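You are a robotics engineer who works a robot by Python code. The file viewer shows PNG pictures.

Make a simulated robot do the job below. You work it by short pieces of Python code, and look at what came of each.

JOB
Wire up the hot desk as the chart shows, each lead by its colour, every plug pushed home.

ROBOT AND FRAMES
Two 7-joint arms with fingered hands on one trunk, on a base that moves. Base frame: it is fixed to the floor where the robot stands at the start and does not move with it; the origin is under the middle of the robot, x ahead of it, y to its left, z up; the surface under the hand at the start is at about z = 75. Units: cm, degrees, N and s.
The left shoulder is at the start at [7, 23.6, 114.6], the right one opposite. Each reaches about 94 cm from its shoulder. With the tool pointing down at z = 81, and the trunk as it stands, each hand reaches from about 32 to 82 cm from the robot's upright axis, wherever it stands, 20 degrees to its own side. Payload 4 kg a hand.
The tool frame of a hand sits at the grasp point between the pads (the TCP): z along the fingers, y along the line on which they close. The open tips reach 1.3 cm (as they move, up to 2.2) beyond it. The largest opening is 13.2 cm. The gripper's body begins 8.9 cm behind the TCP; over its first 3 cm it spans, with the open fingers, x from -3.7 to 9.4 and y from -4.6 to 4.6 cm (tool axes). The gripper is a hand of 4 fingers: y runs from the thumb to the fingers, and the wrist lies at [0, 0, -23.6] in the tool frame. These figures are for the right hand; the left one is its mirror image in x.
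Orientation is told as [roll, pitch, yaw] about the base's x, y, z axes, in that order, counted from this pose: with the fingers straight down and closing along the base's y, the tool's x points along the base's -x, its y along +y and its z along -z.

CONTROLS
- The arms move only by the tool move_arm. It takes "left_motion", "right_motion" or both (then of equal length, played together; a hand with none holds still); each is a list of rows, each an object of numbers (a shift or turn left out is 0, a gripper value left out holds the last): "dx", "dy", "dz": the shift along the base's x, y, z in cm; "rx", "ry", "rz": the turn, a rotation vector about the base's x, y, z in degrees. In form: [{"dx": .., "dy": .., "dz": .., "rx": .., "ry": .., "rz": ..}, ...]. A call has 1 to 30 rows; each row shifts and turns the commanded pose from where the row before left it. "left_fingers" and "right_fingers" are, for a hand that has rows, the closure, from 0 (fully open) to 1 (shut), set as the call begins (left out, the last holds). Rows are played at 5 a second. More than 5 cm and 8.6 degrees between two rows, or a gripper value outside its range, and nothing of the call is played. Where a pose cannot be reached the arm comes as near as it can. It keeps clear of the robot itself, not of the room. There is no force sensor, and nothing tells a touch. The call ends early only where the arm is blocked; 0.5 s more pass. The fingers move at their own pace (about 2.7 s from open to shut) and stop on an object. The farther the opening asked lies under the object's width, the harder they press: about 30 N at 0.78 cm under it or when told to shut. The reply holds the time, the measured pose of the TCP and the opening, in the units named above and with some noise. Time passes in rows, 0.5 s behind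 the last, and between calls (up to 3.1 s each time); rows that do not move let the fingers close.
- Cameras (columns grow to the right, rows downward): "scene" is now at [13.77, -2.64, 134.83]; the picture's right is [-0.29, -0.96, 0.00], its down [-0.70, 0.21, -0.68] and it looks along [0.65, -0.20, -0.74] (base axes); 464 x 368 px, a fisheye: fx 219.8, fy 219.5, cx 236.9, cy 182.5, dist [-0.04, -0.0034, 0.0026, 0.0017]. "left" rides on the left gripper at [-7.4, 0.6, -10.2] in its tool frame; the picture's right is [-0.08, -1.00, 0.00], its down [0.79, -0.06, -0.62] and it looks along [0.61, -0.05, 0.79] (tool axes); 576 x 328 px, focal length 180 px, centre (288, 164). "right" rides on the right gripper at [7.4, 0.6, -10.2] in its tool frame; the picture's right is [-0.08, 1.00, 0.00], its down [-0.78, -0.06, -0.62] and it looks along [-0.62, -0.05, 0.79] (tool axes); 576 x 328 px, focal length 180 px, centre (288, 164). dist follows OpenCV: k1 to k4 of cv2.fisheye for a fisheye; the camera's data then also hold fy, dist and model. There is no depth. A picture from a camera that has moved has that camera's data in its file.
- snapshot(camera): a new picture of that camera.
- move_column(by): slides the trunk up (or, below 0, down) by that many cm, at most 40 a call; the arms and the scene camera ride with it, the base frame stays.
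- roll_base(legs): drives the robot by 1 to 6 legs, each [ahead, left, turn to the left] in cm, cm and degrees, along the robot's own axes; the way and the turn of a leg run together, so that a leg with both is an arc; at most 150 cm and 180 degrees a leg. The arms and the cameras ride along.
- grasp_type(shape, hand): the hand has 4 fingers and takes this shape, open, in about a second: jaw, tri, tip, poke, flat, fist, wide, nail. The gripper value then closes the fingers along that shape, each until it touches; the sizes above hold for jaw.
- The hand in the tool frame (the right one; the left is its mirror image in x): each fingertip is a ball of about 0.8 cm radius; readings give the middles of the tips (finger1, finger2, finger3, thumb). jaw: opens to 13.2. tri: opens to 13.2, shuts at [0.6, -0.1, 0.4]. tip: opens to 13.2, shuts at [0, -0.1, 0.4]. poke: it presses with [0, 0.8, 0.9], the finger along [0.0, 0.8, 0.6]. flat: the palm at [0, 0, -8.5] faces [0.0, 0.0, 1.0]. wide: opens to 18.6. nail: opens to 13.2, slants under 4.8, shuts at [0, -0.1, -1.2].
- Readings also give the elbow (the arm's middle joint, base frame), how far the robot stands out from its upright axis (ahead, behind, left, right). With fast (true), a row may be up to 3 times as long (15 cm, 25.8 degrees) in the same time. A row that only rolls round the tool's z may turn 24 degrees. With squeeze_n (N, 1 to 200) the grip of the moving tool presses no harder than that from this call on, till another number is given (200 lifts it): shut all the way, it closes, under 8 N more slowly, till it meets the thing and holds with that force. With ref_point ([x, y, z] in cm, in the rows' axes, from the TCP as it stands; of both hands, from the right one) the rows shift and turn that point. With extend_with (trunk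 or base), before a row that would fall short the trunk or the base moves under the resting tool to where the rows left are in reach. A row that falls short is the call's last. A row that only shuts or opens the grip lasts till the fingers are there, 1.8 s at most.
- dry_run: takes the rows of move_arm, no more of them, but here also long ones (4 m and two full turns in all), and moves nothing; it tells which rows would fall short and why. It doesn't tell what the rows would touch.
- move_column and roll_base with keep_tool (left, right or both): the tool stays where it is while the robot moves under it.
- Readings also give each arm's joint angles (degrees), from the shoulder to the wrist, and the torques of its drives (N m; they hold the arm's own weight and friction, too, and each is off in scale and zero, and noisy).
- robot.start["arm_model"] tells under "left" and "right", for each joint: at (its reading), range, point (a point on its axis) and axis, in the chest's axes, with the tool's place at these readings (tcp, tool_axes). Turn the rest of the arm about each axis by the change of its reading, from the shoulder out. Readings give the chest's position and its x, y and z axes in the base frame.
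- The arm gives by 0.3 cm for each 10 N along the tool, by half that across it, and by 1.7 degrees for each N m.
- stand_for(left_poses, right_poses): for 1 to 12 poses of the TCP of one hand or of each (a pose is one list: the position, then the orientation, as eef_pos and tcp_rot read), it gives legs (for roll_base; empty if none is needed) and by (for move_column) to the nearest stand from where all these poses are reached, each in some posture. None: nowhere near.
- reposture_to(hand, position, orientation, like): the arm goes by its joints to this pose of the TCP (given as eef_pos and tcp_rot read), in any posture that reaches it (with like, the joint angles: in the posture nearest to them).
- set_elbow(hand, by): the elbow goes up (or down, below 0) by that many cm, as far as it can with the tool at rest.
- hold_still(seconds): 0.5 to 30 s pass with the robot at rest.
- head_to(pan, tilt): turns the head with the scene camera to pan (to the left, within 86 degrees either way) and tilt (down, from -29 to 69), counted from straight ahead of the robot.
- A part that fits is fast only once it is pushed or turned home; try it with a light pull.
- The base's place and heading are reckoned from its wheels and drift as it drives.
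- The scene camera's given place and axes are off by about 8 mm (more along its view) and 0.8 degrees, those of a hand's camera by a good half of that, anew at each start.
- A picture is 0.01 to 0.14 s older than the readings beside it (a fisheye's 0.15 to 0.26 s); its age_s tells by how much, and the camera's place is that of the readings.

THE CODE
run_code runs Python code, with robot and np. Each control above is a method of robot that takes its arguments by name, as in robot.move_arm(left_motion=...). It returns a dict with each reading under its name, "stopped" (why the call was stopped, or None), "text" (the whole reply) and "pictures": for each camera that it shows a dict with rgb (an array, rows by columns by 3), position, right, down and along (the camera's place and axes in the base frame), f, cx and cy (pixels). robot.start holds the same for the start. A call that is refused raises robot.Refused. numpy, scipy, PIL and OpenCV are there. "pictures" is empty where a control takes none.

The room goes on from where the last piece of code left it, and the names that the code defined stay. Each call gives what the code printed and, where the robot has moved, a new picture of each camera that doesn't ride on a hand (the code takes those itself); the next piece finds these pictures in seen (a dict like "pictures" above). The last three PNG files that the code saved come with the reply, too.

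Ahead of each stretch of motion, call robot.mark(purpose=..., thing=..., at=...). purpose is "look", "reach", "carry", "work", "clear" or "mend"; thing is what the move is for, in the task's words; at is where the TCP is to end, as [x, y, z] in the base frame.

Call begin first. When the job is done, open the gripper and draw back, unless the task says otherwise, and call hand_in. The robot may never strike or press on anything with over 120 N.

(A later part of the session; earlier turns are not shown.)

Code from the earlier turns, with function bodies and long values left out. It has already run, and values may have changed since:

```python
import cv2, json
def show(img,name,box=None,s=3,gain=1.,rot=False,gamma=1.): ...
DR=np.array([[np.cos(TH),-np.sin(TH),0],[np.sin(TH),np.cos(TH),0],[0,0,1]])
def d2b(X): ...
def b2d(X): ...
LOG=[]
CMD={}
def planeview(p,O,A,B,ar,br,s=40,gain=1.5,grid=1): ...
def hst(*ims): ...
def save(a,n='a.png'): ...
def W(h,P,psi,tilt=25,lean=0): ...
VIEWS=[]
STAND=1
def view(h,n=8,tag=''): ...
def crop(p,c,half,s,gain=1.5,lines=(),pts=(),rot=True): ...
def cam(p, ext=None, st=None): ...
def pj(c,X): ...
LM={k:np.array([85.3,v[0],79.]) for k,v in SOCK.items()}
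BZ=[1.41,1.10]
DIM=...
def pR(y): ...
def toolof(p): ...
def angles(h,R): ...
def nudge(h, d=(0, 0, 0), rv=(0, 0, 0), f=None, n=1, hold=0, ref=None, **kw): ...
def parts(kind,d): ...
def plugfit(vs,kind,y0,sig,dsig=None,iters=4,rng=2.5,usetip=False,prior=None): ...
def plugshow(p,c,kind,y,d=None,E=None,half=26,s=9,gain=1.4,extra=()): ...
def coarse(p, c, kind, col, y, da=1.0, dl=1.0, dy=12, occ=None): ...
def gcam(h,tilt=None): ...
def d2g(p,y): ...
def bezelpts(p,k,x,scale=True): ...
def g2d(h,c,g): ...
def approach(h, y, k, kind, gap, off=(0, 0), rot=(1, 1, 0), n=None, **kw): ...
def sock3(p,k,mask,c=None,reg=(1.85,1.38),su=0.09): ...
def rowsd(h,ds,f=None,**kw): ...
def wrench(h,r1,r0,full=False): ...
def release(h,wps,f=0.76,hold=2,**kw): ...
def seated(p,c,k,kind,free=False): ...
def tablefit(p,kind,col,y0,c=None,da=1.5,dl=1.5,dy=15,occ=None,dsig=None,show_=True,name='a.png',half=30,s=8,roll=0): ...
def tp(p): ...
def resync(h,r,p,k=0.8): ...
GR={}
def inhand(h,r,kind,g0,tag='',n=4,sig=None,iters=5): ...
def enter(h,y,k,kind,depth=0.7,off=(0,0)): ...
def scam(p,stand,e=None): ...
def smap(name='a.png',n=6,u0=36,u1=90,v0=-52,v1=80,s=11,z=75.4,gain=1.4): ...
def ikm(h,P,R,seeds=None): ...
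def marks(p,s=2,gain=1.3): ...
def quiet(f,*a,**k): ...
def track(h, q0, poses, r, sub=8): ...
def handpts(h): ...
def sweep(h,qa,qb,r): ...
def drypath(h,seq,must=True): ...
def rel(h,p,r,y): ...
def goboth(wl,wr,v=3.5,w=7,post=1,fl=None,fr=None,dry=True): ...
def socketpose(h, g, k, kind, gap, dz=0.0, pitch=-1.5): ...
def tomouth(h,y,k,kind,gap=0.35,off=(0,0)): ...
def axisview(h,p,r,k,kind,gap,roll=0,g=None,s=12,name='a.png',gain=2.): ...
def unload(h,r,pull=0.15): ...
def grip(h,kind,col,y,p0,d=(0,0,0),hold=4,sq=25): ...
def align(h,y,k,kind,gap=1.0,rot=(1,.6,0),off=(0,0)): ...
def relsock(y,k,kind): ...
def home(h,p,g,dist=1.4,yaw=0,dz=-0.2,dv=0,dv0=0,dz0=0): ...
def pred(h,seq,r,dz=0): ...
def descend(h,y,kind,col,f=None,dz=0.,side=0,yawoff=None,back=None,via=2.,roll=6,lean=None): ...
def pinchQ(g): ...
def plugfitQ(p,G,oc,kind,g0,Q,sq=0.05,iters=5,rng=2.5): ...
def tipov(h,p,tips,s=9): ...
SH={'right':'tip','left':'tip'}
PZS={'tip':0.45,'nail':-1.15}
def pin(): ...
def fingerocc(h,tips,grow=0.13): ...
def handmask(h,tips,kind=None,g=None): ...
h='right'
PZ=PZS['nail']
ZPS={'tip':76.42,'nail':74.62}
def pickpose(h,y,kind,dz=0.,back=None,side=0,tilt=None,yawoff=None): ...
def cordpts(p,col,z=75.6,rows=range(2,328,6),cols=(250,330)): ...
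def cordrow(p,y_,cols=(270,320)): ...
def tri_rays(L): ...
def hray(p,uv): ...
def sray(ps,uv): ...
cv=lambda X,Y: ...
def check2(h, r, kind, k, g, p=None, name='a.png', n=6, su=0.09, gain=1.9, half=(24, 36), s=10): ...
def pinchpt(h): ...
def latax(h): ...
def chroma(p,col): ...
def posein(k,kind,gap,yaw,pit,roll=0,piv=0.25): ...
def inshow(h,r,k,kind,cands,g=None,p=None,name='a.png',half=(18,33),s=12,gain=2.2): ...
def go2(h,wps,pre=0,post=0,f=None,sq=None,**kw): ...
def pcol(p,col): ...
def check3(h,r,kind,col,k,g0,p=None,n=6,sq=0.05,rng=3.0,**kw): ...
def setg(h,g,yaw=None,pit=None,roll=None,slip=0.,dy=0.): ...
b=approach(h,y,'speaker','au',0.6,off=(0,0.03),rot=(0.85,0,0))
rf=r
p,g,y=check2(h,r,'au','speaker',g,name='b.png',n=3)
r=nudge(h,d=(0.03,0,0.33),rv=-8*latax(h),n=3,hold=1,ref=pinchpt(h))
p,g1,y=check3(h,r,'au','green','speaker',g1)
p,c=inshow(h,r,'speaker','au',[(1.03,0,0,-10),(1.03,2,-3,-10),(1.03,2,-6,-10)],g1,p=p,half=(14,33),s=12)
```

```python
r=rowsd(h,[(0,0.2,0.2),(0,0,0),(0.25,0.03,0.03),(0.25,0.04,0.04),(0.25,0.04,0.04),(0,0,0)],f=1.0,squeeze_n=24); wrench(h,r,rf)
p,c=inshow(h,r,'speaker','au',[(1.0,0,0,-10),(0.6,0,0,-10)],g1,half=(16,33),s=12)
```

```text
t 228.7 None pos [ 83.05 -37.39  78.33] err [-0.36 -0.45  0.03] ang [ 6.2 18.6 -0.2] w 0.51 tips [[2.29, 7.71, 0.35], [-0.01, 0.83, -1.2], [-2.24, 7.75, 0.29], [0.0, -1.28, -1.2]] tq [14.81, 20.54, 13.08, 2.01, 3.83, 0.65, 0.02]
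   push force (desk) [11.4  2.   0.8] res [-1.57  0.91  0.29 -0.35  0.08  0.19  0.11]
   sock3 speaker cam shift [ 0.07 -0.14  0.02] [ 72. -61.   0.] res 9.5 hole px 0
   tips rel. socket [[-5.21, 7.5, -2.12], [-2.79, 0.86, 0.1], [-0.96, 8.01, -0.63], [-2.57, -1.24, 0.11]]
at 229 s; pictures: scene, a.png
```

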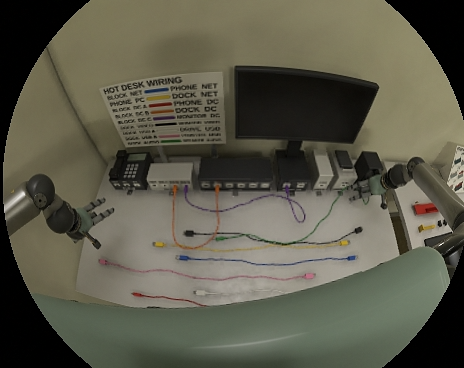

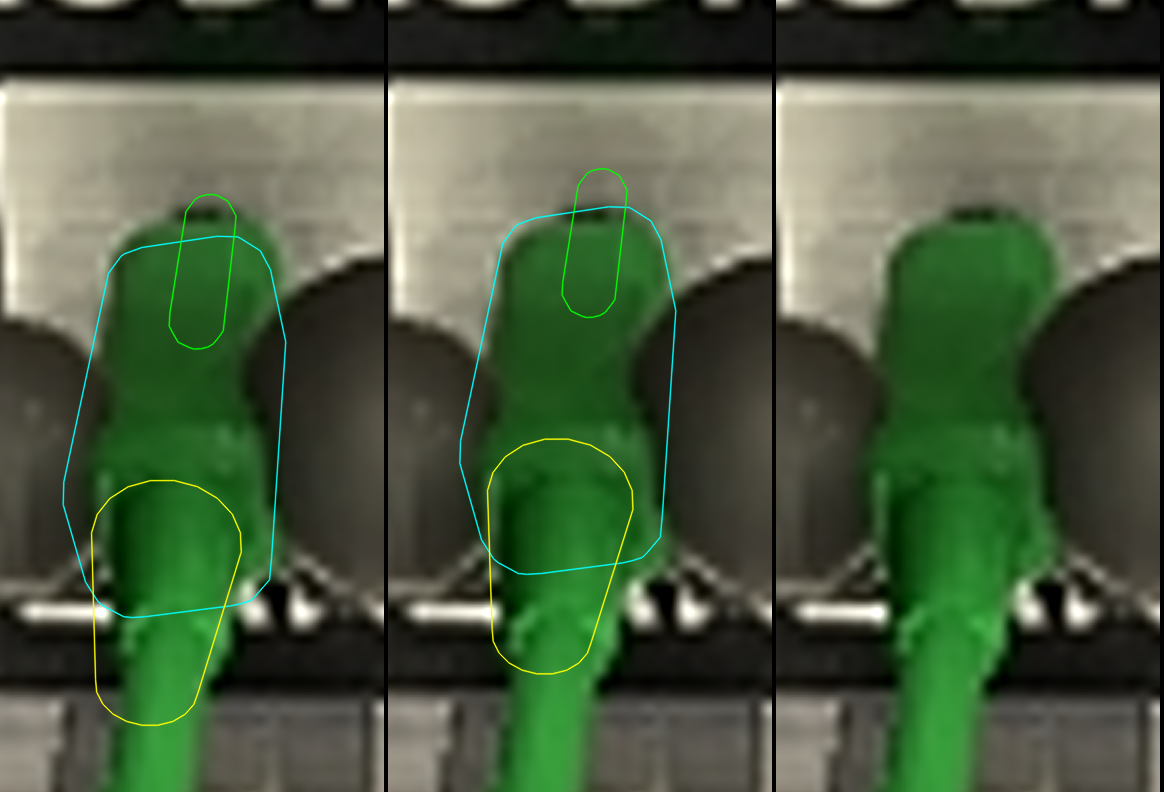

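```python
g2=setg(h,g1,yaw=-5,pit=16)
r,g3=home(h,p,g2,dist=1.2,yaw=4.8,dz=0.1,dv=0.22,dv0=0.05); wrench(h,r,rf)
p,c=inshow(h,r,'speaker','au',[(0.3,0,0,-10),(0.0,0,0,-10)],g3,half=(17,30),s=12)
```

```text
t 230.1 None pos [ 83.73 -37.21  78.16] err [-0.87 -0.57 -0.24] ang [10.8 18.2 -0. ] w 0.55 tips [[2.29, 7.71, 0.35], [-0.01, 0.83, -1.2], [-2.3, 7.78, 0.43], [-0.03, -1.24, -1.36]]
   push force (desk) [22.2  7.2 -0.1] res [-1.56  1.05  0.   -0.33  0.1   0.2  -0.03]
   sock3 speaker cam shift [ 0.   -0.08  0.07] [ 47. -37.   0.] res 7.6 hole px 0
   tips rel. socket [[-5.17, 7.34, -2.08], [-2.2, 0.9, 0.1], [-0.87, 8.23, -0.72], [-1.85, -1.14, 0.25]]
at 230 s; pictures: scene, a.png
```

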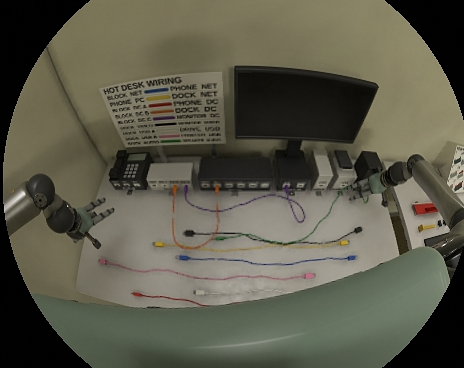

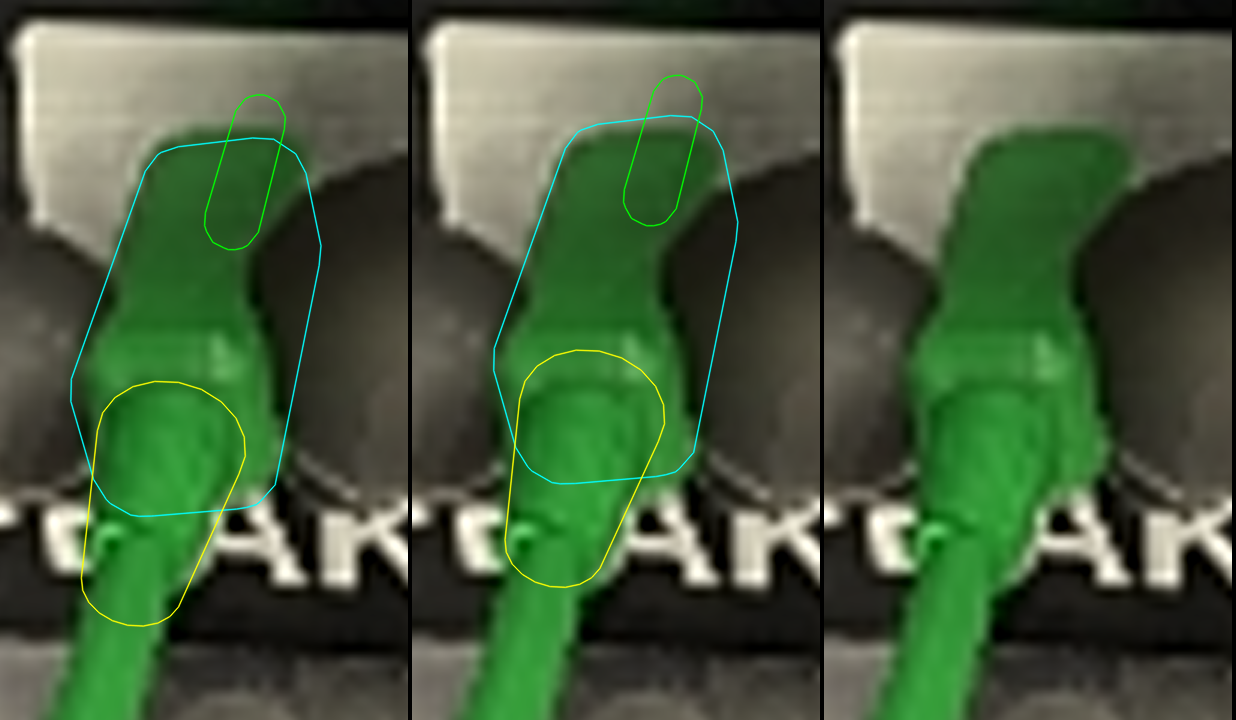

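```python
def unload(h,r,pull=0.2,bias=(0.08,0.,0.17)):
    e=((np.array(r[h+'_eef_pos'])-CMD[h][0])@DR)-np.array(bias); d=e-[pull,0,0]
    return rowsd(h,[d/2,d/2,(0,0,0)])
r=unload(h,r,pull=0.25); wrench(h,r,rf)
p,c=inshow(h,r,'speaker','au',[(0.0,0,0,-10)],g3,half=(17,30),s=12,name='b.png')
robot.mark(purpose='clear',thing='green lead',at=list(d2b((81.5,-37.3,81.5))))
Pc=b2d(CMD[h][0])
r=go2(h,[W(h,Pc+[-0.9,0,1.6],9,18),W(h,Pc+[-2.2,0,3.6],6,17)],pre=2,f=0.8,v=1.5,post=1)
p=view(h,8); m=handmask(h,r[h+'_fingertips']); 
p,c=inshow(h,r,'speaker','au',[(0.0,0,0,-10)],None,p=p,half=(22,30),s=12)
```

```text
t 230.8 None pos [ 83.64 -37.16  78.17] err [0.25 0.05 0.18] ang [10.7 19.   0.2] w 0.55 tips [[2.29, 7.71, 0.35], [0.01, 1.01, -1.22], [-2.33, 7.76, 0.44], [-0.03, -1.24, -1.36]] tq [10.1, 20.23, 10.25, 1.49, 1.82, 0.45, -0.11]
   push force (desk) [ 4.7  1.5 -0.2] res [-2.52  1.21  0.44 -0.11  0.13  0.19 -0.02]
   sock3 speaker cam shift [-0.   -0.03  0.08] [ 53. -42.  -0.] res 7.5 hole px 0
   tips rel. socket [[-5.23, 7.29, -2.17], [-2.35, 1.01, 0.05], [-0.91, 8.16, -0.75], [-1.94, -1.2, 0.19]]
t 233.4 None rows 8 pos [ 81.28 -37.16  81.53] err [ 0.08  0.05 -0.06] ang [ 6.1 17.  -0.2] w 2.7 q [-4.0, 81.0, -17.0, 88.0, -51.0, -8.0, -2.0] tips [[2.3, 9.72, -0.87], [-0.01, 2.07, -1.14], [-2.21, 10.13, -1.19], [0.05, -2.29, -1.18]]
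   sock3 speaker cam shift [ 0.06 -0.04  0.03] [ 86. -62. -53.] res 21.0 hole px 18
   tips rel. socket [[-7.45, 9.52, 2.47], [-4.52, 2.15, 3.43], [-3.3, 10.39, 4.09], [-4.12, -2.2, 3.47]]
at 233 s; pictures: scene, b.png, a.png
```

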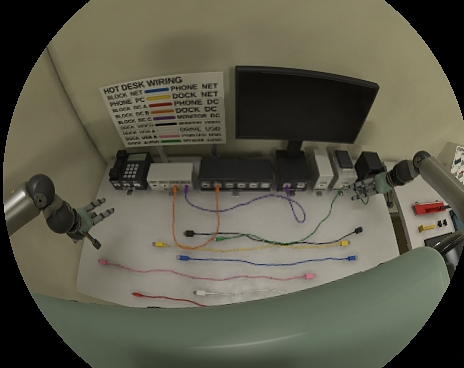

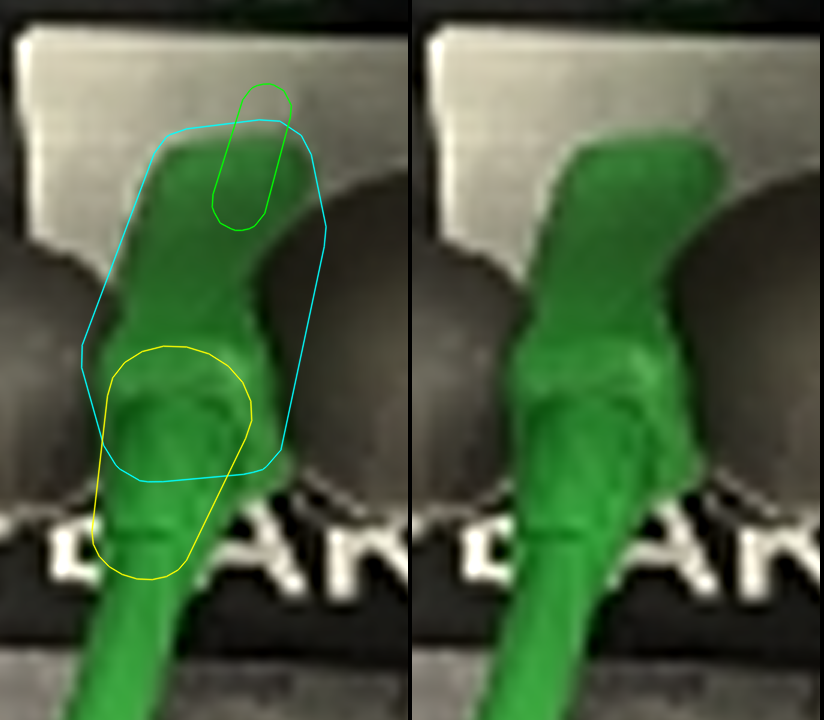

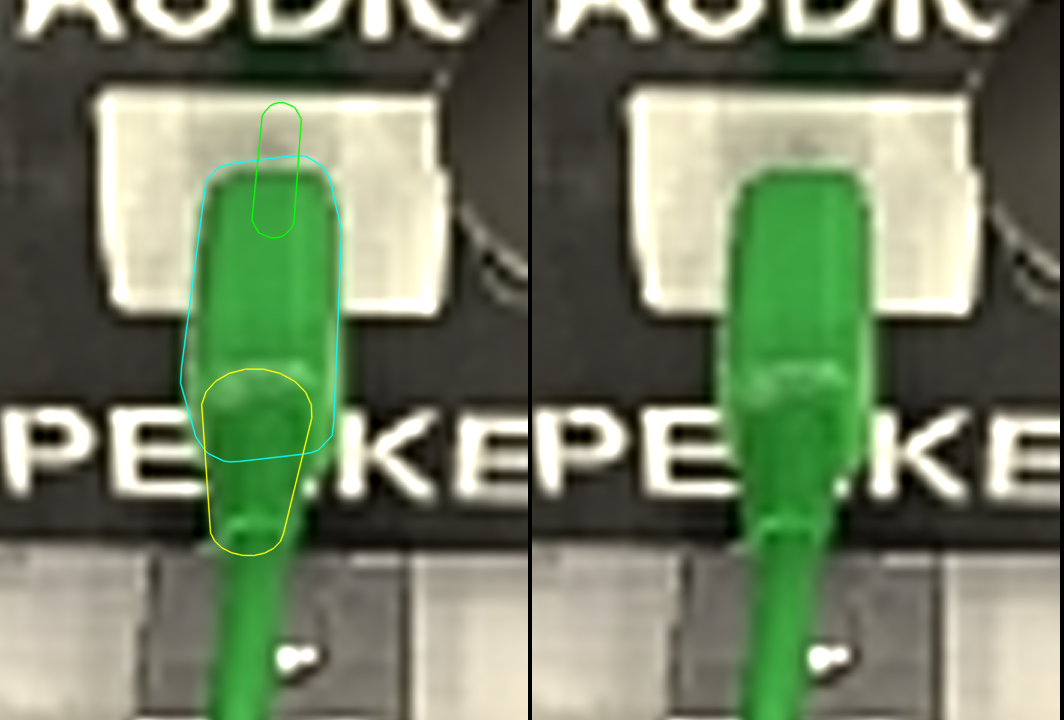

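```python
def plugmask(c,kind,y,grow=5):
    m=np.zeros((328,576),np.uint8)
    for x in [parts(kind,DIM[kind])[i] for i in (0,2,3)]:
        cv2.fillConvexPoly(m,cv2.convexHull(np.round(pj(c,x@pR(y).T+y[:3])*16).astype(np.int32)),1,8,4)
    return cv2.dilate(m,np.ones((grow,grow),np.uint8))>0
def seat(p,k,kind,col,tips=None,roll=0,name='a.png',show_=True,half=(22,30),s=11):
    c=cam(p); y=np.r_[LM[k]-[0.1,0,0],0,0,roll]
    m=plugmask(c,kind,y)
    if tips is not None: m|=handmask(p['h'],tips)
    c=sock3(p,k,m)
    y,d,E,q=plugfit([(pcol(p,col),c,None if tips is None else fingerocc(p['h'],tips))],kind,y,[.5,.02,.02,2,1.5,15],None,iters=6)
    print('  seated',k,'gap',round(LM[k][0]-y[0],2),(y[:3]-LM[k])[1:].round(2),y[3:].round(1),q)
    bz=pj(c,LM[k]+np.array([[0,a*BZ[0],b*BZ[1]] for a,b in [(1,1),(-1,1),(-1,-1),(1,-1),(1,1)]]))
    im=plugshow(p,c,kind,y,None,E[0],half=half,s=s,gain=1.9,extra=[(bz,(255,0,255))])
    if show_: save(im,name)
    return y,im
y,im=seat(p,'speaker','au','green',r[h+'_fingertips'])
print([(i,v_['h'],v_.get('tag'),toolof(v_)[0].round(0).tolist(),angles(v_['h'],toolof(v_)[1]).round(0)[0]) for i,v_ in enumerate(VIEWS[:66]) if v_['stand']==2 and toolof(v_)[0][2]>81.5])
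```

```text
sock3 speaker cam shift [ 0.03 -0.04  0.05] [105. -84.  -0.] res 10.9 hole px 0
  seated speaker gap -0.09 [-0.  0.] [ -1.7  -0.2 -22.1] (53, 0.482)
[(28, 'left', 'LB', [65.0, 53.0, 87.0], np.float64(21.0)), (29, 'right', 'RB', [77.0, -17.0, 97.0], np.float64(9.0)), (30, 'right', 'R4', [76.0, 6.0, 84.0], np.float64(68.0)), (31, 'right', 'R5', [76.0, 9.0, 84.0], np.float64(78.0)), (45, 'right', 'R9', [77.0, 31.0, 82.0], np.float64(99.0)), (54, 'right', 'R10', [77.0, 27.0, 88.0], np.float64(22.0)), (55, 'right', 'R11', [71.0, 4.0, 82.0], np.float64(166.0)), (59, 'right', '', [75.0, -22.0, 90.0], np.float64(-25.0)), (60, 'right', 'R12', [74.0, 1.0, 84.0], np.float64(90.0)), (64, 'right', '', [62.0, 42.0, 85.0], np.float64(82.0))]
at 233 s; pictures: a.png
```

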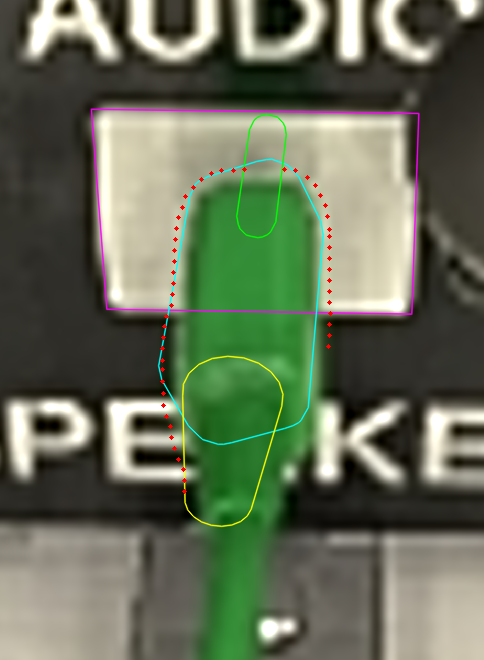

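```python
def seat(p,k,kind,tips=None,roll=0,name='a.png',show_=True,half=(22,30),s=11,gap0=0.1,loc=True):
    c=cam(p); y=np.r_[LM[k]-[gap0,0,0],0,0,roll]
    m=plugmask(c,kind,y)
    if tips is not None: m|=handmask(p['h'],tips)
    if loc: c=sock3(p,k,m)
    y,d,E,q=plugfit([(p,c,None if tips is None else fingerocc(p['h'],tips))],kind,y,[.5,.02,.02,2,1.5,10],None,iters=6,rng=2.)
    print('  seated',k,'gap',round(LM[k][0]-y[0],2),(y[:3]-LM[k])[1:].round(2),y[3:].round(1),q)
    bz=pj(c,LM[k]+np.array([[0,a*BZ[0],b*BZ[1]] for a,b in [(1,1),(-1,1),(-1,-1),(1,-1),(1,1)]]))
    im=plugshow(p,c,kind,y,None,E[0],half=half,s=s,gain=1.7,extra=[(bz,(255,0,255))])
    if show_: save(im,name)
    return y,im
ims=[seat(p,'speaker','au',r[h+'_fingertips'],show_=False)[1],seat(VIEWS[54],'dkDC','dc',show_=False)[1],seat(VIEWS[60],'moDC','dc',show_=False,half=(44,60),s=5.5)[1]]
save(hst(*ims))
```

```text
sock3 speaker cam shift [ 0.03 -0.04  0.05] [105. -84.  -0.] res 10.9 hole px 0
  seated speaker gap 0.18 [-0.  0.] [  0.8  -0.5 -12.5] (66, 0.176)
   sock3 dkDC cam shift [0.02 0.07 0.09] [ 87. -67.   0.] res 9.5 hole px 0
  seated dkDC gap 0.18 [-0. -0.] [-0.1  0.1 -1.1] (53, 0.143)
   sock3 moDC cam shift [0.09 0.04 0.1 ] [ 96. -69.  -0.] res 8.0 hole px 0
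  seated moDC gap 0.15 [0.01 0.01] [-2.   1.   4.6] (125, 0.177)
at 233 s; pictures: a.png
```

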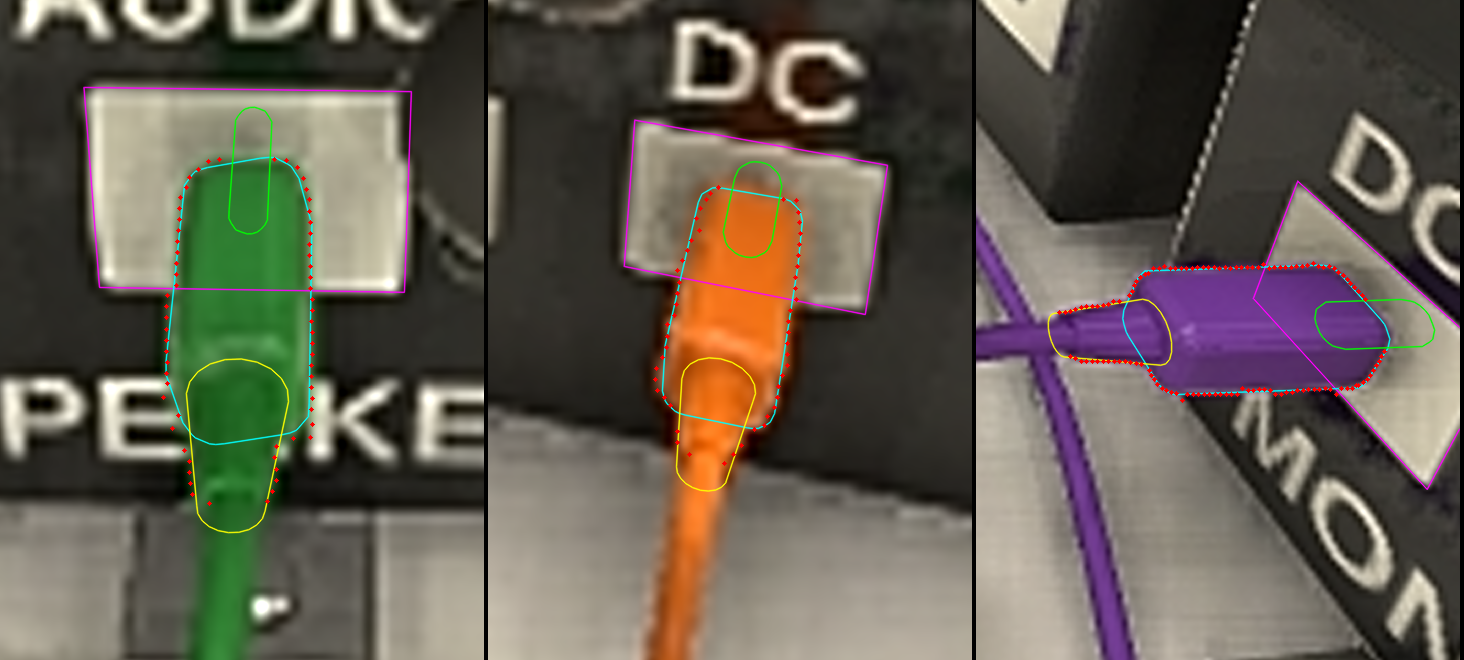

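```python
ps=smap('a.png',n=10); q=scam(ps,STAND); save(planeview(q,[0,0,75.4],[0,-1,0],[-1,0,0],(-45,-5),(-80,-54),30,1.4,5),'b.png')
```

```text
at 233 s; pictures: a.png, b.png
```

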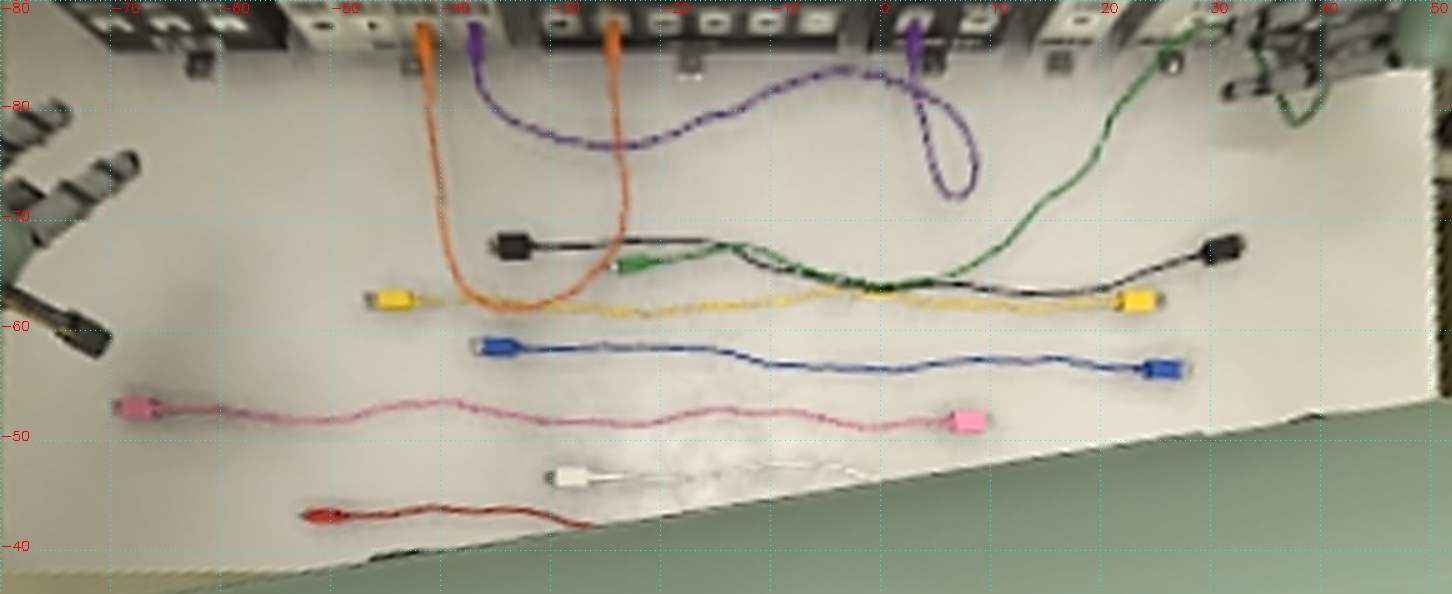

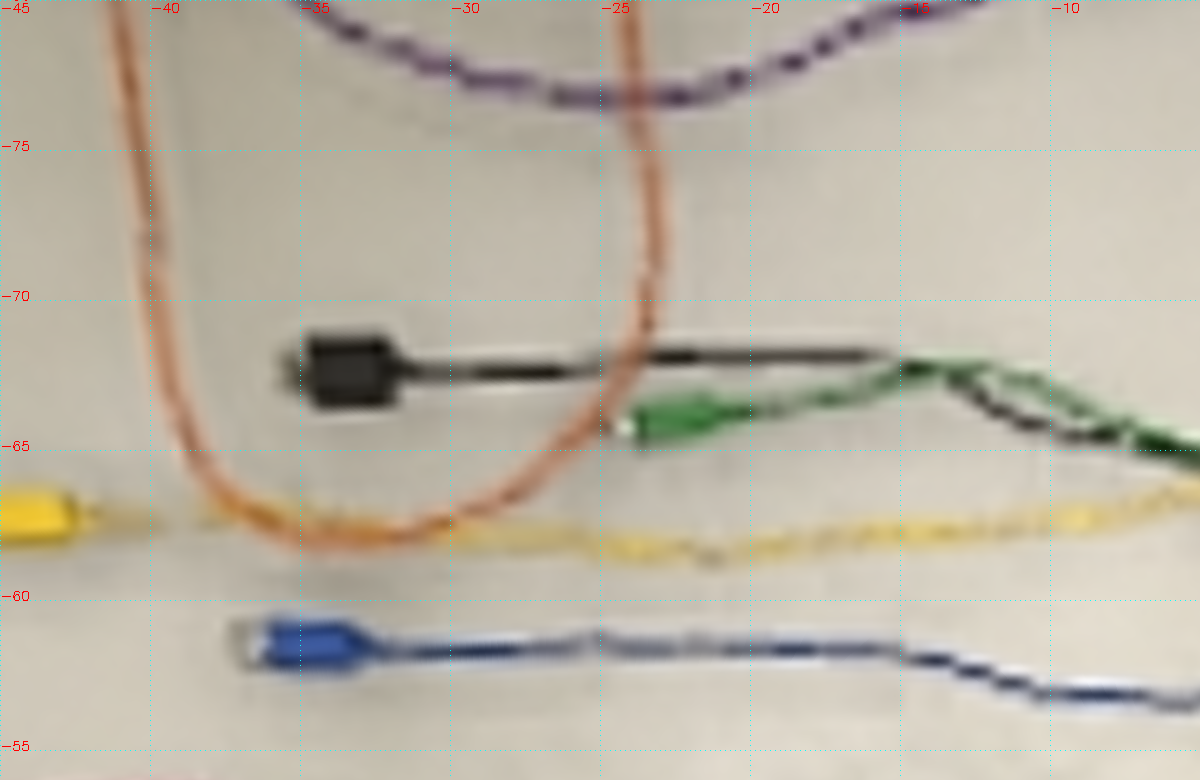

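```python
def useshape(h,s):
    global PZ
    SH[h]=s; PZ=PZS[s]
TILT=28.; ZPS['tip']=76.0
seq=[W(h,(76,-35,83.5),-20,22),W(h,(67,-29.6,81.5),-69,TILT)]
drypath(h,seq+[W(h,(67,-29.8,76),-69,TILT)]); pred(h,seq+[W(h,(67,-29.8,76),-69,TILT),W(h,(78,-7.6,80),3,27),W(h,(83,-7.6,80),6,27)],r)
robot.mark(purpose='reach',thing='black lead',at=list(d2b((67,-29.8,76.2))))
r=robot.grasp_type(shape='tip',hand='right'); LOG.append(r); useshape(h,'tip')
r=go2(h,seq,f=0.74,v=3,w=7,post=1)
p=view(h,8); tp(p); oc_=fingerocc(h,r[h+'_fingertips'])
y=tablefit(p,'vid','black',[67.7,-32.6,0,-72,0,0],da=1.5,dl=1.5,dy=15,occ=oc_,dsig=[.3,.3,.2,.08,0,0,0,.2,.1,.05])
```

```text
every row is in reach
   [ 76. -35.  84.] [-17. 101. -28. 110. -28. -19.  43.] err 0.0 margin 34.0 elbow [ 48. -40. 133.]
   [ 67. -30.  82.] [ 23.  77. -55. 120. -83. -51. 121.] err 0.0 margin 1.0 elbow [ 49. -39. 120.]
   [ 67. -30.  76.] [ 19.  74. -58. 112. -69. -55. 110.] err 0.0 margin 15.0 elbow [ 49. -38. 118.]
   [78. -8. 80.] [ 31.  66. -63. 119. -46. -50.  30.] err 0.0 margin 25.0 elbow [ 53. -35. 115.]
   [83. -8. 80.] [ 35.  62. -62. 111. -48. -44.  24.] err 0.0 margin 33.0 elbow [ 54. -34. 115.]
t 237.9 None rows 14 pos [ 66.88 -29.67  81.89] err [-0.12 -0.07  0.39] ang [-69.2  28.1  -0.1] w 3.5 q [28.0, 78.0, -61.0, 122.0, -84.0, -50.0, 123.0] tips [[2.29, 10.33, -1.34], [0.01, 2.52, 0.52], [-2.32, 10.12, -1.08], [0.04, -2.72, 0.37]]
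   tool [ 66.91 -29.78  81.84] [-69.3  28.1  -0.1] cmd [ 67.  -29.6  81.5]
   on table [ 67.38 -31.9   75.58 -76.14   0.     0.  ] (95, 0.115) [2.69 2.06 1.19 0.1  1.   1.4  0.45 1.16 0.4  0.25]
at 238 s; pictures: scene, a.png
```

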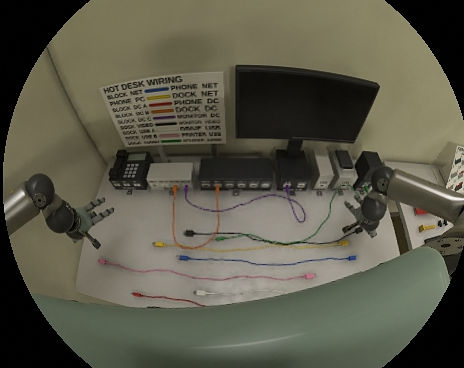

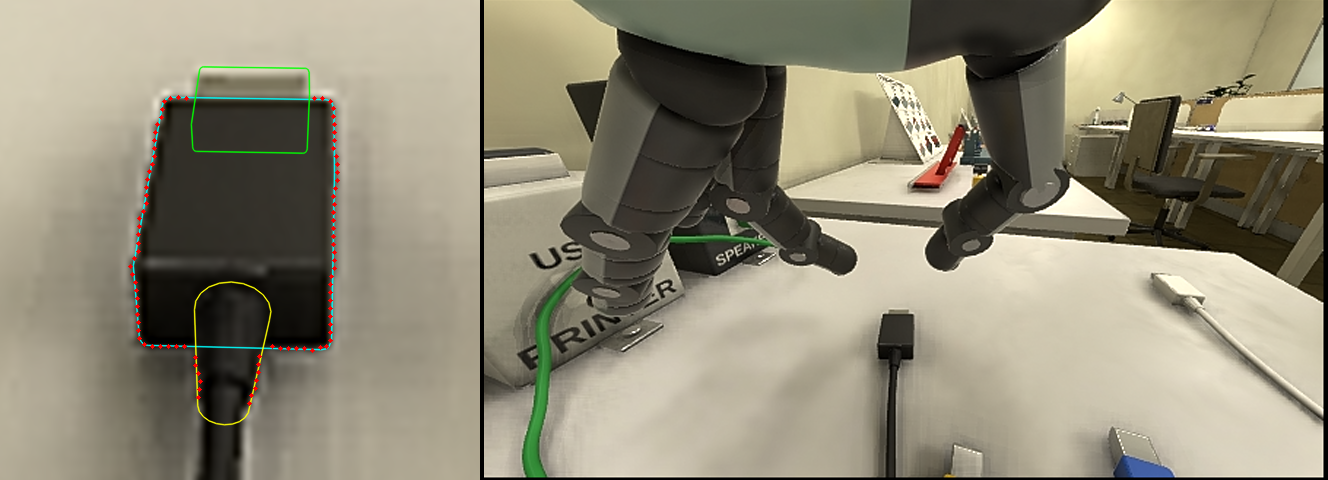

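```python
DIM['vid']=[2.7,2.07,1.2,0.08,0.9,1.4,0.45,1.17,0.4,0.25]; rf=r; pa=p
r,p,y2=descend(h,y,'vid','black',back=2.22,yawoff=4,via=2.0,roll=0); wrench(h,r,rf)
yy,dd,E,q=plugfit([(p,cam(p),fingerocc(h,r[h+'_fingertips']))],'vid',y2,[1,1,0,10,0,0],[.3,.3,.2,.05,0,0,0,.2,.1,.05],iters=5); print(yy.round(2),dd.round(2),q)
```

```text
t 239.3 None rows 6 pos [ 67.13 -29.45  76.48] err [0.25 0.07 0.48] ang [-72.   28.1  -0.5] w 3.57 q [25.0, 73.0, -63.0, 112.0, -76.0, -54.0, 118.0] tips [[2.29, 10.22, -1.18], [0.01, 2.52, 0.52], [-2.32, 10.12, -1.08], [0.01, -2.72, 0.39]]
   tool [ 67.03 -29.6   76.47] [-72.1  28.1  -0.5] cmd [ 66.88 -29.52  76.  ]
   plug [ 67.42 -32.08  75.5  -76.08   0.     0.  ] (101, 0.131)
   tips rel. plug [[-5.78, 10.24, 0.84], [-2.44, 2.75, 0.48], [-1.67, 10.44, 2.93], [-2.14, -2.48, 0.64]]
   push force (desk) [ 1.5 -0.1 -6.4] res [ 0.34  1.06 -1.04  0.22  0.1   0.02  0.04]
[ 67.42 -32.09  75.5  -76.09   0.     0.  ] [2.71 2.09 1.18 0.09 0.9  1.4  0.45 1.18 0.41 0.26] (85, 0.077)
at 239 s; pictures: scene, a.png
```

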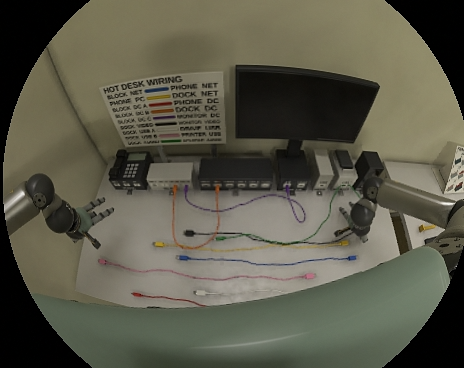

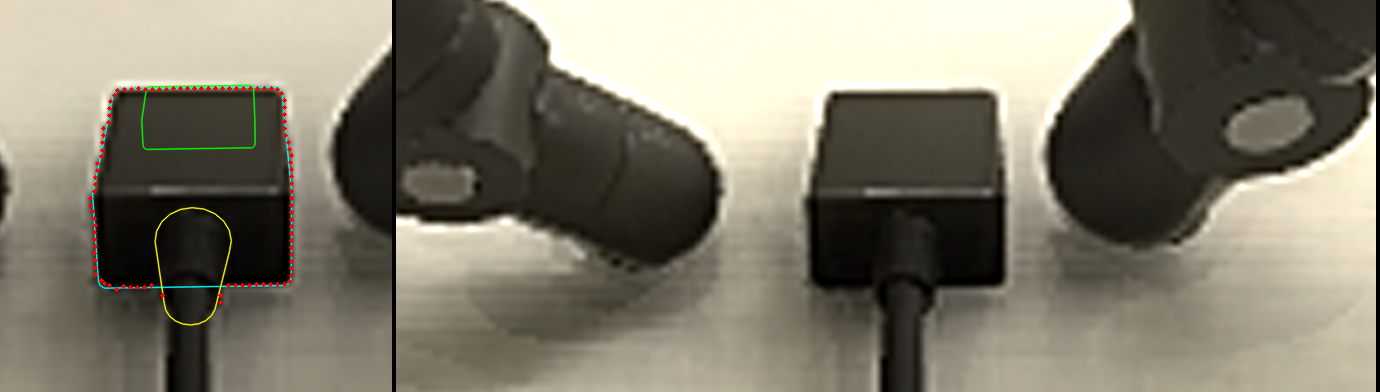

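```python
DIM['vid']=[2.71,2.09,1.19,0.08,0.9,1.4,0.45,1.17,0.41,0.26]
def grip2(h,kind,col,y,p0,d=(0,0,0),hold=4,sq=5,lift=((0,0,0.8),(0,0,0.9),(0,0,1.0)),zs=.05,thing=None,at=None):
    r=rowsd(h,[d]+[(0,0,0)]*hold,f=1.0,squeeze_n=sq)
    p1=view(h,3); G=gcam(h); g=d2g(p0,y); zg=g[2]
    if thing: robot.mark(purpose='carry',thing=thing,at=list(d2b(at)))
    r=rowsd(h,list(lift))
    p=view(h,6); oc=fingerocc(h,r[h+'_fingertips'])
    g[1]=(r[h+'_fingertips'][1][1]+r[h+'_fingertips'][3][1]+0.18)/2*(1 if h=='right' else -1)+np.sin(np.radians(g[3]))*2.2
    if col not in('white','black'): g=coarse(p,G,kind,col,g,.3,.3,5,oc)
    g,_,E,q=plugfit([(p,G,oc)],kind,g,[1,1,zs,10,3,8],None,iters=7); GR[h]=pinchQ(g); print('   grip',g.round(2),q,'Q',GR[h].round(2))
    save(hst(crop(p1,pj(G,[0,0,-.5]),(36,28),6,1.8),plugshow(p,G,kind,g,None,E[0],half=28,s=6,gain=1.8),crop(p,pj(G,[0,0,-.5]),(36,28),6,1.8)))
    return r,p,g
r,p,g=grip2(h,'vid','black',y2,p,d=(-0.05,-0.08,0),thing='black lead',at=(83,-7.6,80))
```

```text
t 240.7 None pos [ 66.67 -29.63  76.54] err [-0.15 -0.04  0.54] ang [-72.1  28.2  -0.8] w 1.79 tips [[2.29, 10.22, -1.18], [-0.03, 1.36, 0.47], [-2.32, 10.12, -1.08], [0.04, -2.32, 0.43]] tq [7.82, 11.3, 6.28, 0.88, 0.91, -0.2, 0.04]
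t 241.8 None pos [ 66.99 -29.67  78.96] err [ 0.16 -0.08  0.26] ang [-72.   28.   -0.3] w 1.86 tips [[2.27, 8.96, -0.3], [-0.03, 1.36, 0.47], [-2.33, 9.33, -0.37], [-0.02, -2.16, 0.28]] tq [8.11, 14.5, 6.84, 1.58, -0.25, -0.5, -0.13]
   grip [ 2.47 -0.38 -0.98 -2.45  0.04  0.04] (63, 0.111) Q [-2.26  0.    0.53]
at 242 s; pictures: scene, a.png
```

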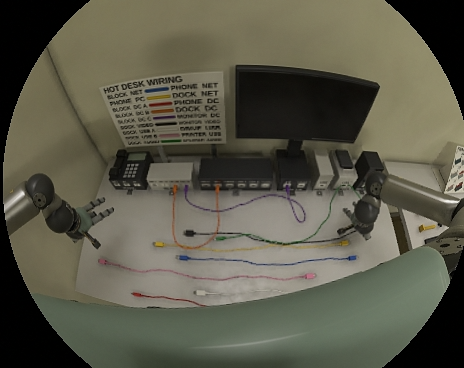

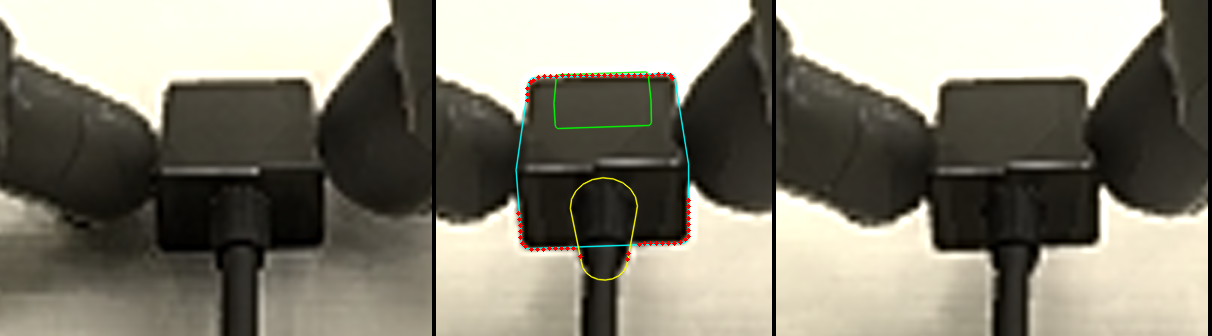

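```python
r=rowsd(h,[(0,0.2,0.5),(0,0.3,0.6),(0.1,0.5,0.7)],f=1.0,squeeze_n=14)
p,g,E=inhand(h,r,'vid',g)
assert r[h+'_grip_width']>1.3
P,psi,t=socketpose(h,g,'moVID','vid',3.5,dz=0.3,pitch=-0.5); print(P,psi,t)
seq=[W(h,(69.5,-22,83.5),-42,28),W(h,(74,-11.5,83),-8,28),W(h,P,psi,t)]
drypath(h,seq)
r=go2(h,seq,v=3,w=7,post=1)
p,g,y=check3(h,r,'vid','black','moVID',g,half=(30,36),s=9); show(p['rgb'],'b.png',s=2,gain=1.5)
```

```text
t 242.9 None pos [ 66.86 -28.5   80.66] err [-0.07  0.09  0.16] ang [-72.1  28.   -0.3] w 1.83 tips [[2.32, 7.84, 0.28], [0.03, 1.31, 0.48], [-2.26, 8.7, 0.02], [-0.01, -2.14, 0.26]] tq [8.56, 10.74, 6.72, 0.72, -0.59, -0.43, -0.15]
   in hand [ 2.47 -0.37 -0.93 -2.47 -1.11 -0.83] slip [-0. -0.] bias -0.01 49 0.09
[78.41851241 -7.33943088 80.41633358] 2.4739360177224636 27.5
every row is in reach
t 246.6 None rows 14 pos [78.52 -7.31 80.7 ] err [0.1  0.03 0.28] ang [ 2.6 27.5  0.1] w 1.79 q [48.0, 67.0, -82.0, 121.0, -44.0, -49.0, 37.0] tips [[2.32, 7.84, 0.28], [0.03, 1.31, 0.48], [-2.26, 8.7, 0.02], [-0.01, -2.14, 0.26]]
   in hand [ 2.48 -0.33 -0.93 -1.48 -1.35 -0.6 ] slip [-0.   -0.01] bias -0.04 47 0.11
   sock3 moVID cam shift [-0.04 -0.    0.03] [110. -85. -98.] res 8.3 hole px 73
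   gap 4.37 tip [-3.47  0.04  0.55] rear(v,z) [-0.02  0.5 ] ypr [ 1.  -0.8 -0.6]
at 247 s; pictures: scene, a.png, b.png
```

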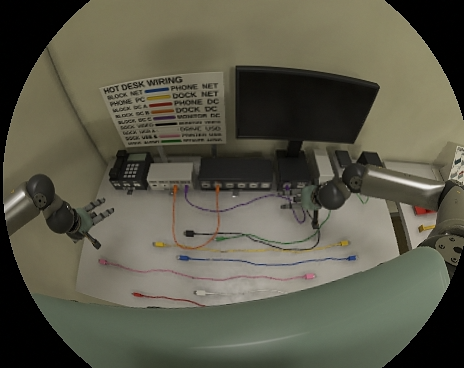

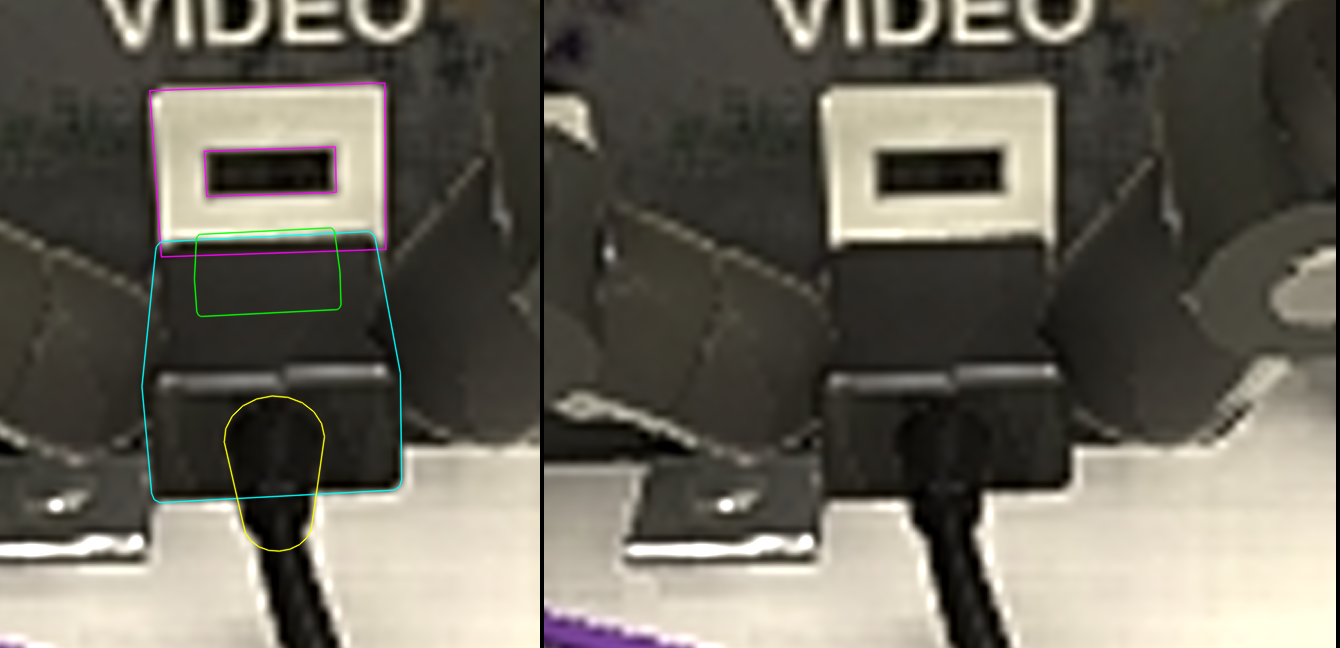

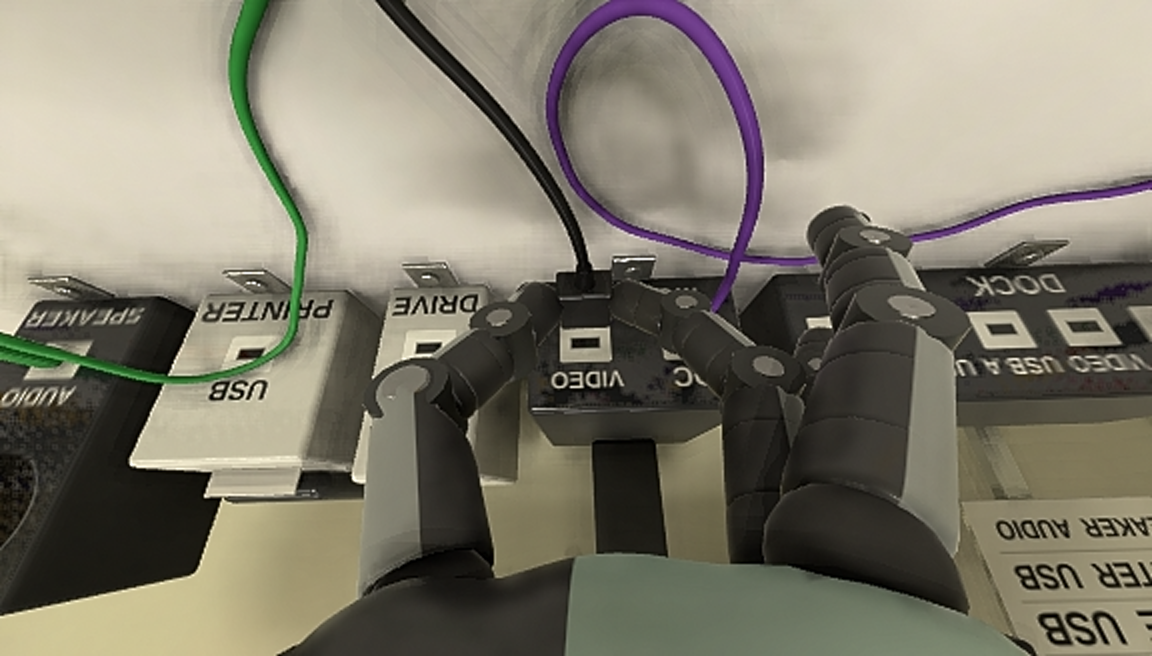

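```python
robot.mark(purpose='work',thing='black lead',at=list(d2b((82.8,-7.4,80.1))))
r=align(h,y,'moVID','vid',gap=0.8,rot=(1,.6,0.7))
p,g,y=check3(h,r,'vid','black','moVID',g,half=(30,32),s=9,rng=2.2)
```

```text
t 247.7 None pos [81.17 -7.4  79.94] err [ 0.07 -0.07  0.04] ang [ 1.4 27.2  0.4] w 1.79 tips [[2.32, 7.84, 0.28], [0.03, 1.31, 0.48], [-2.26, 8.7, 0.02], [-0.01, -2.14, 0.26]]
   in hand [ 2.28 -0.41 -0.83 -4.57 -6.87 -2.71] slip [-0.22 -0.13] bias 0.06 48 0.18
   sock3 moVID cam shift [-0.02 -0.    0.  ] [ 94. -78. -87.] res 9.3 hole px 38
   gap 1.86 tip [-0.96 -0.18  0.04] rear(v,z) [ 0.01 -0.31] ypr [-3.2 -6.  -2.4]
at 248 s; pictures: scene, a.png
```

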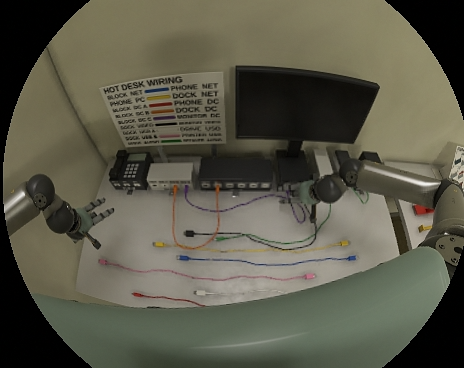

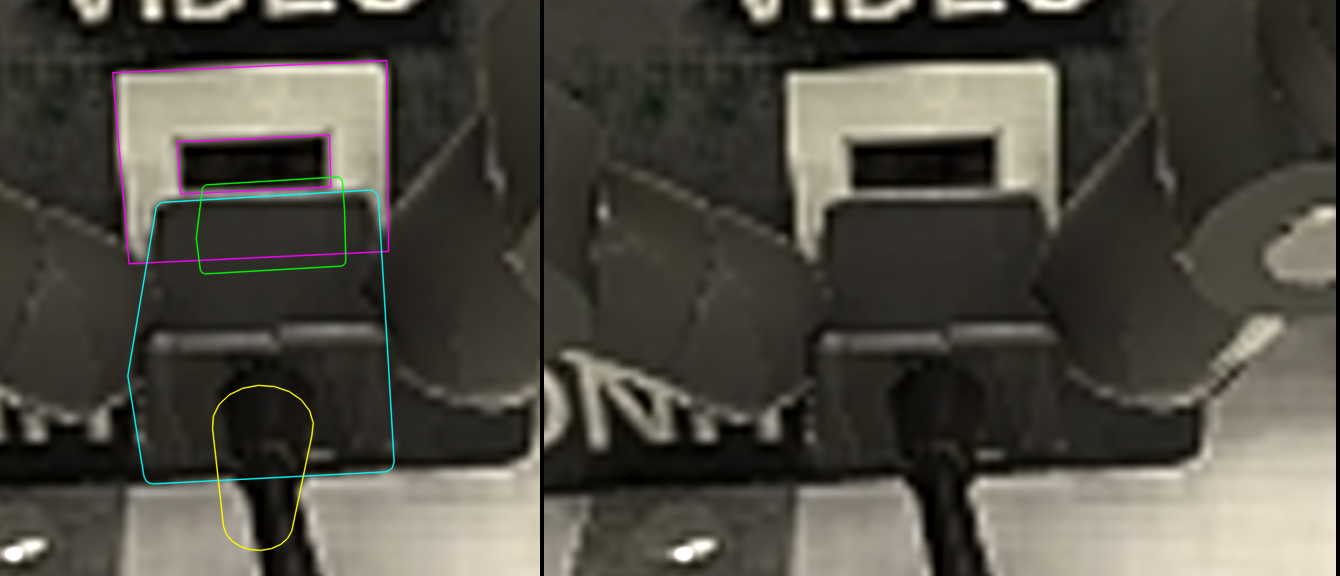

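```python
g=np.array([2.48,-0.33,-0.93,-1.48,-1.35,-0.6]); p,g,y=check2(h,r,'vid','moVID',g,p=p,half=(30,32),s=9,gain=2.4)
```

```text
sock3 moVID cam shift [-0.02 -0.    0.  ] [ 93. -77. -85.] res 9.3 hole px 51
   gap 1.67 tip [-0.77 -0.04 -0.15] rear(v,z) [-0.03 -0.18] ypr [-0.1 -0.5 -0.3]
at 248 s; pictures: a.png
```

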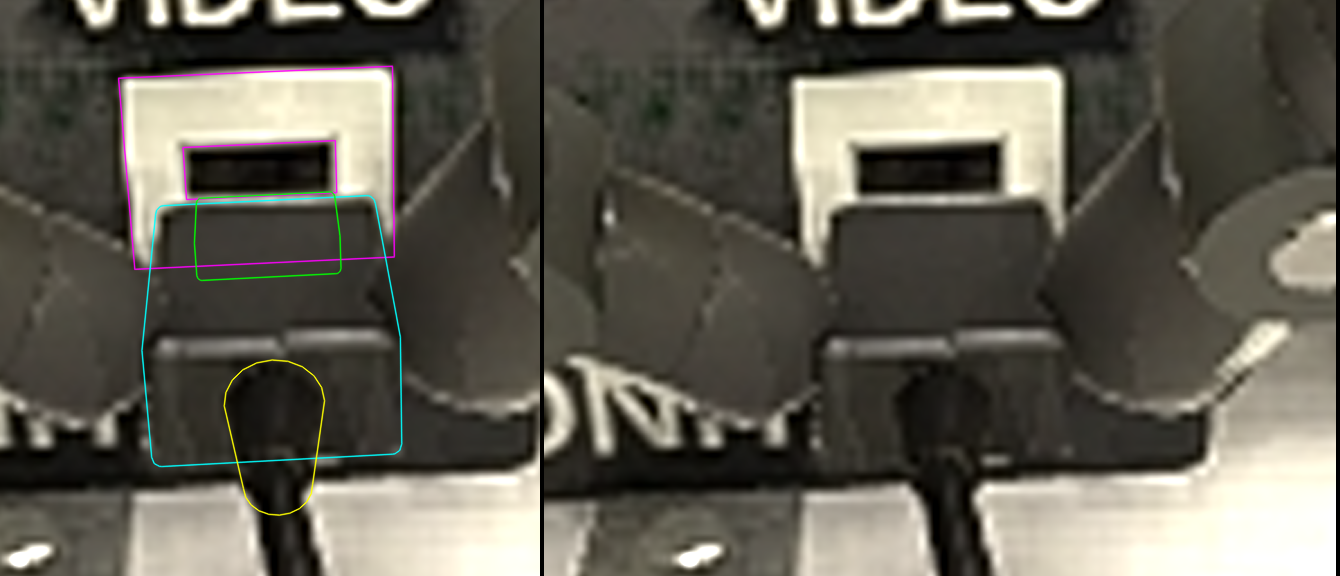

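```python
rf=r
r=enter(h,y,'moVID','vid',depth=0.55,off=(0,0.03)); wrench(h,r,rf)
p,g,y=check2(h,r,'vid','moVID',g,half=(30,32),s=9,gain=2.4)
```

```text
t 249.4 None pos [82.3  -7.27 80.15] err [-0.12  0.01  0.07] ang [ 1.5 27.2  0.3] w 1.78 tips [[2.32, 7.84, 0.28], [0.03, 1.31, 0.48], [-2.26, 8.7, 0.02], [-0.01, -2.14, 0.26]] tq [13.62, 8.56, 8.95, 1.29, 1.15, -0.78, -0.06]
   push force (desk) [ 3.1 -0.3 -1.4] res [ 0.56 -0.41  0.13 -0.16 -0.07  0.03  0.04]
   sock3 moVID cam shift [ 0.04 -0.06  0.04] [ 50. -42.   0.] res 9.4 hole px 0
   gap 0.54 tip [0.36 0.01 0.01] rear(v,z) [ 0.01 -0.01] ypr [-0.  -0.3 -0.4]
at 249 s; pictures: scene, a.png
```

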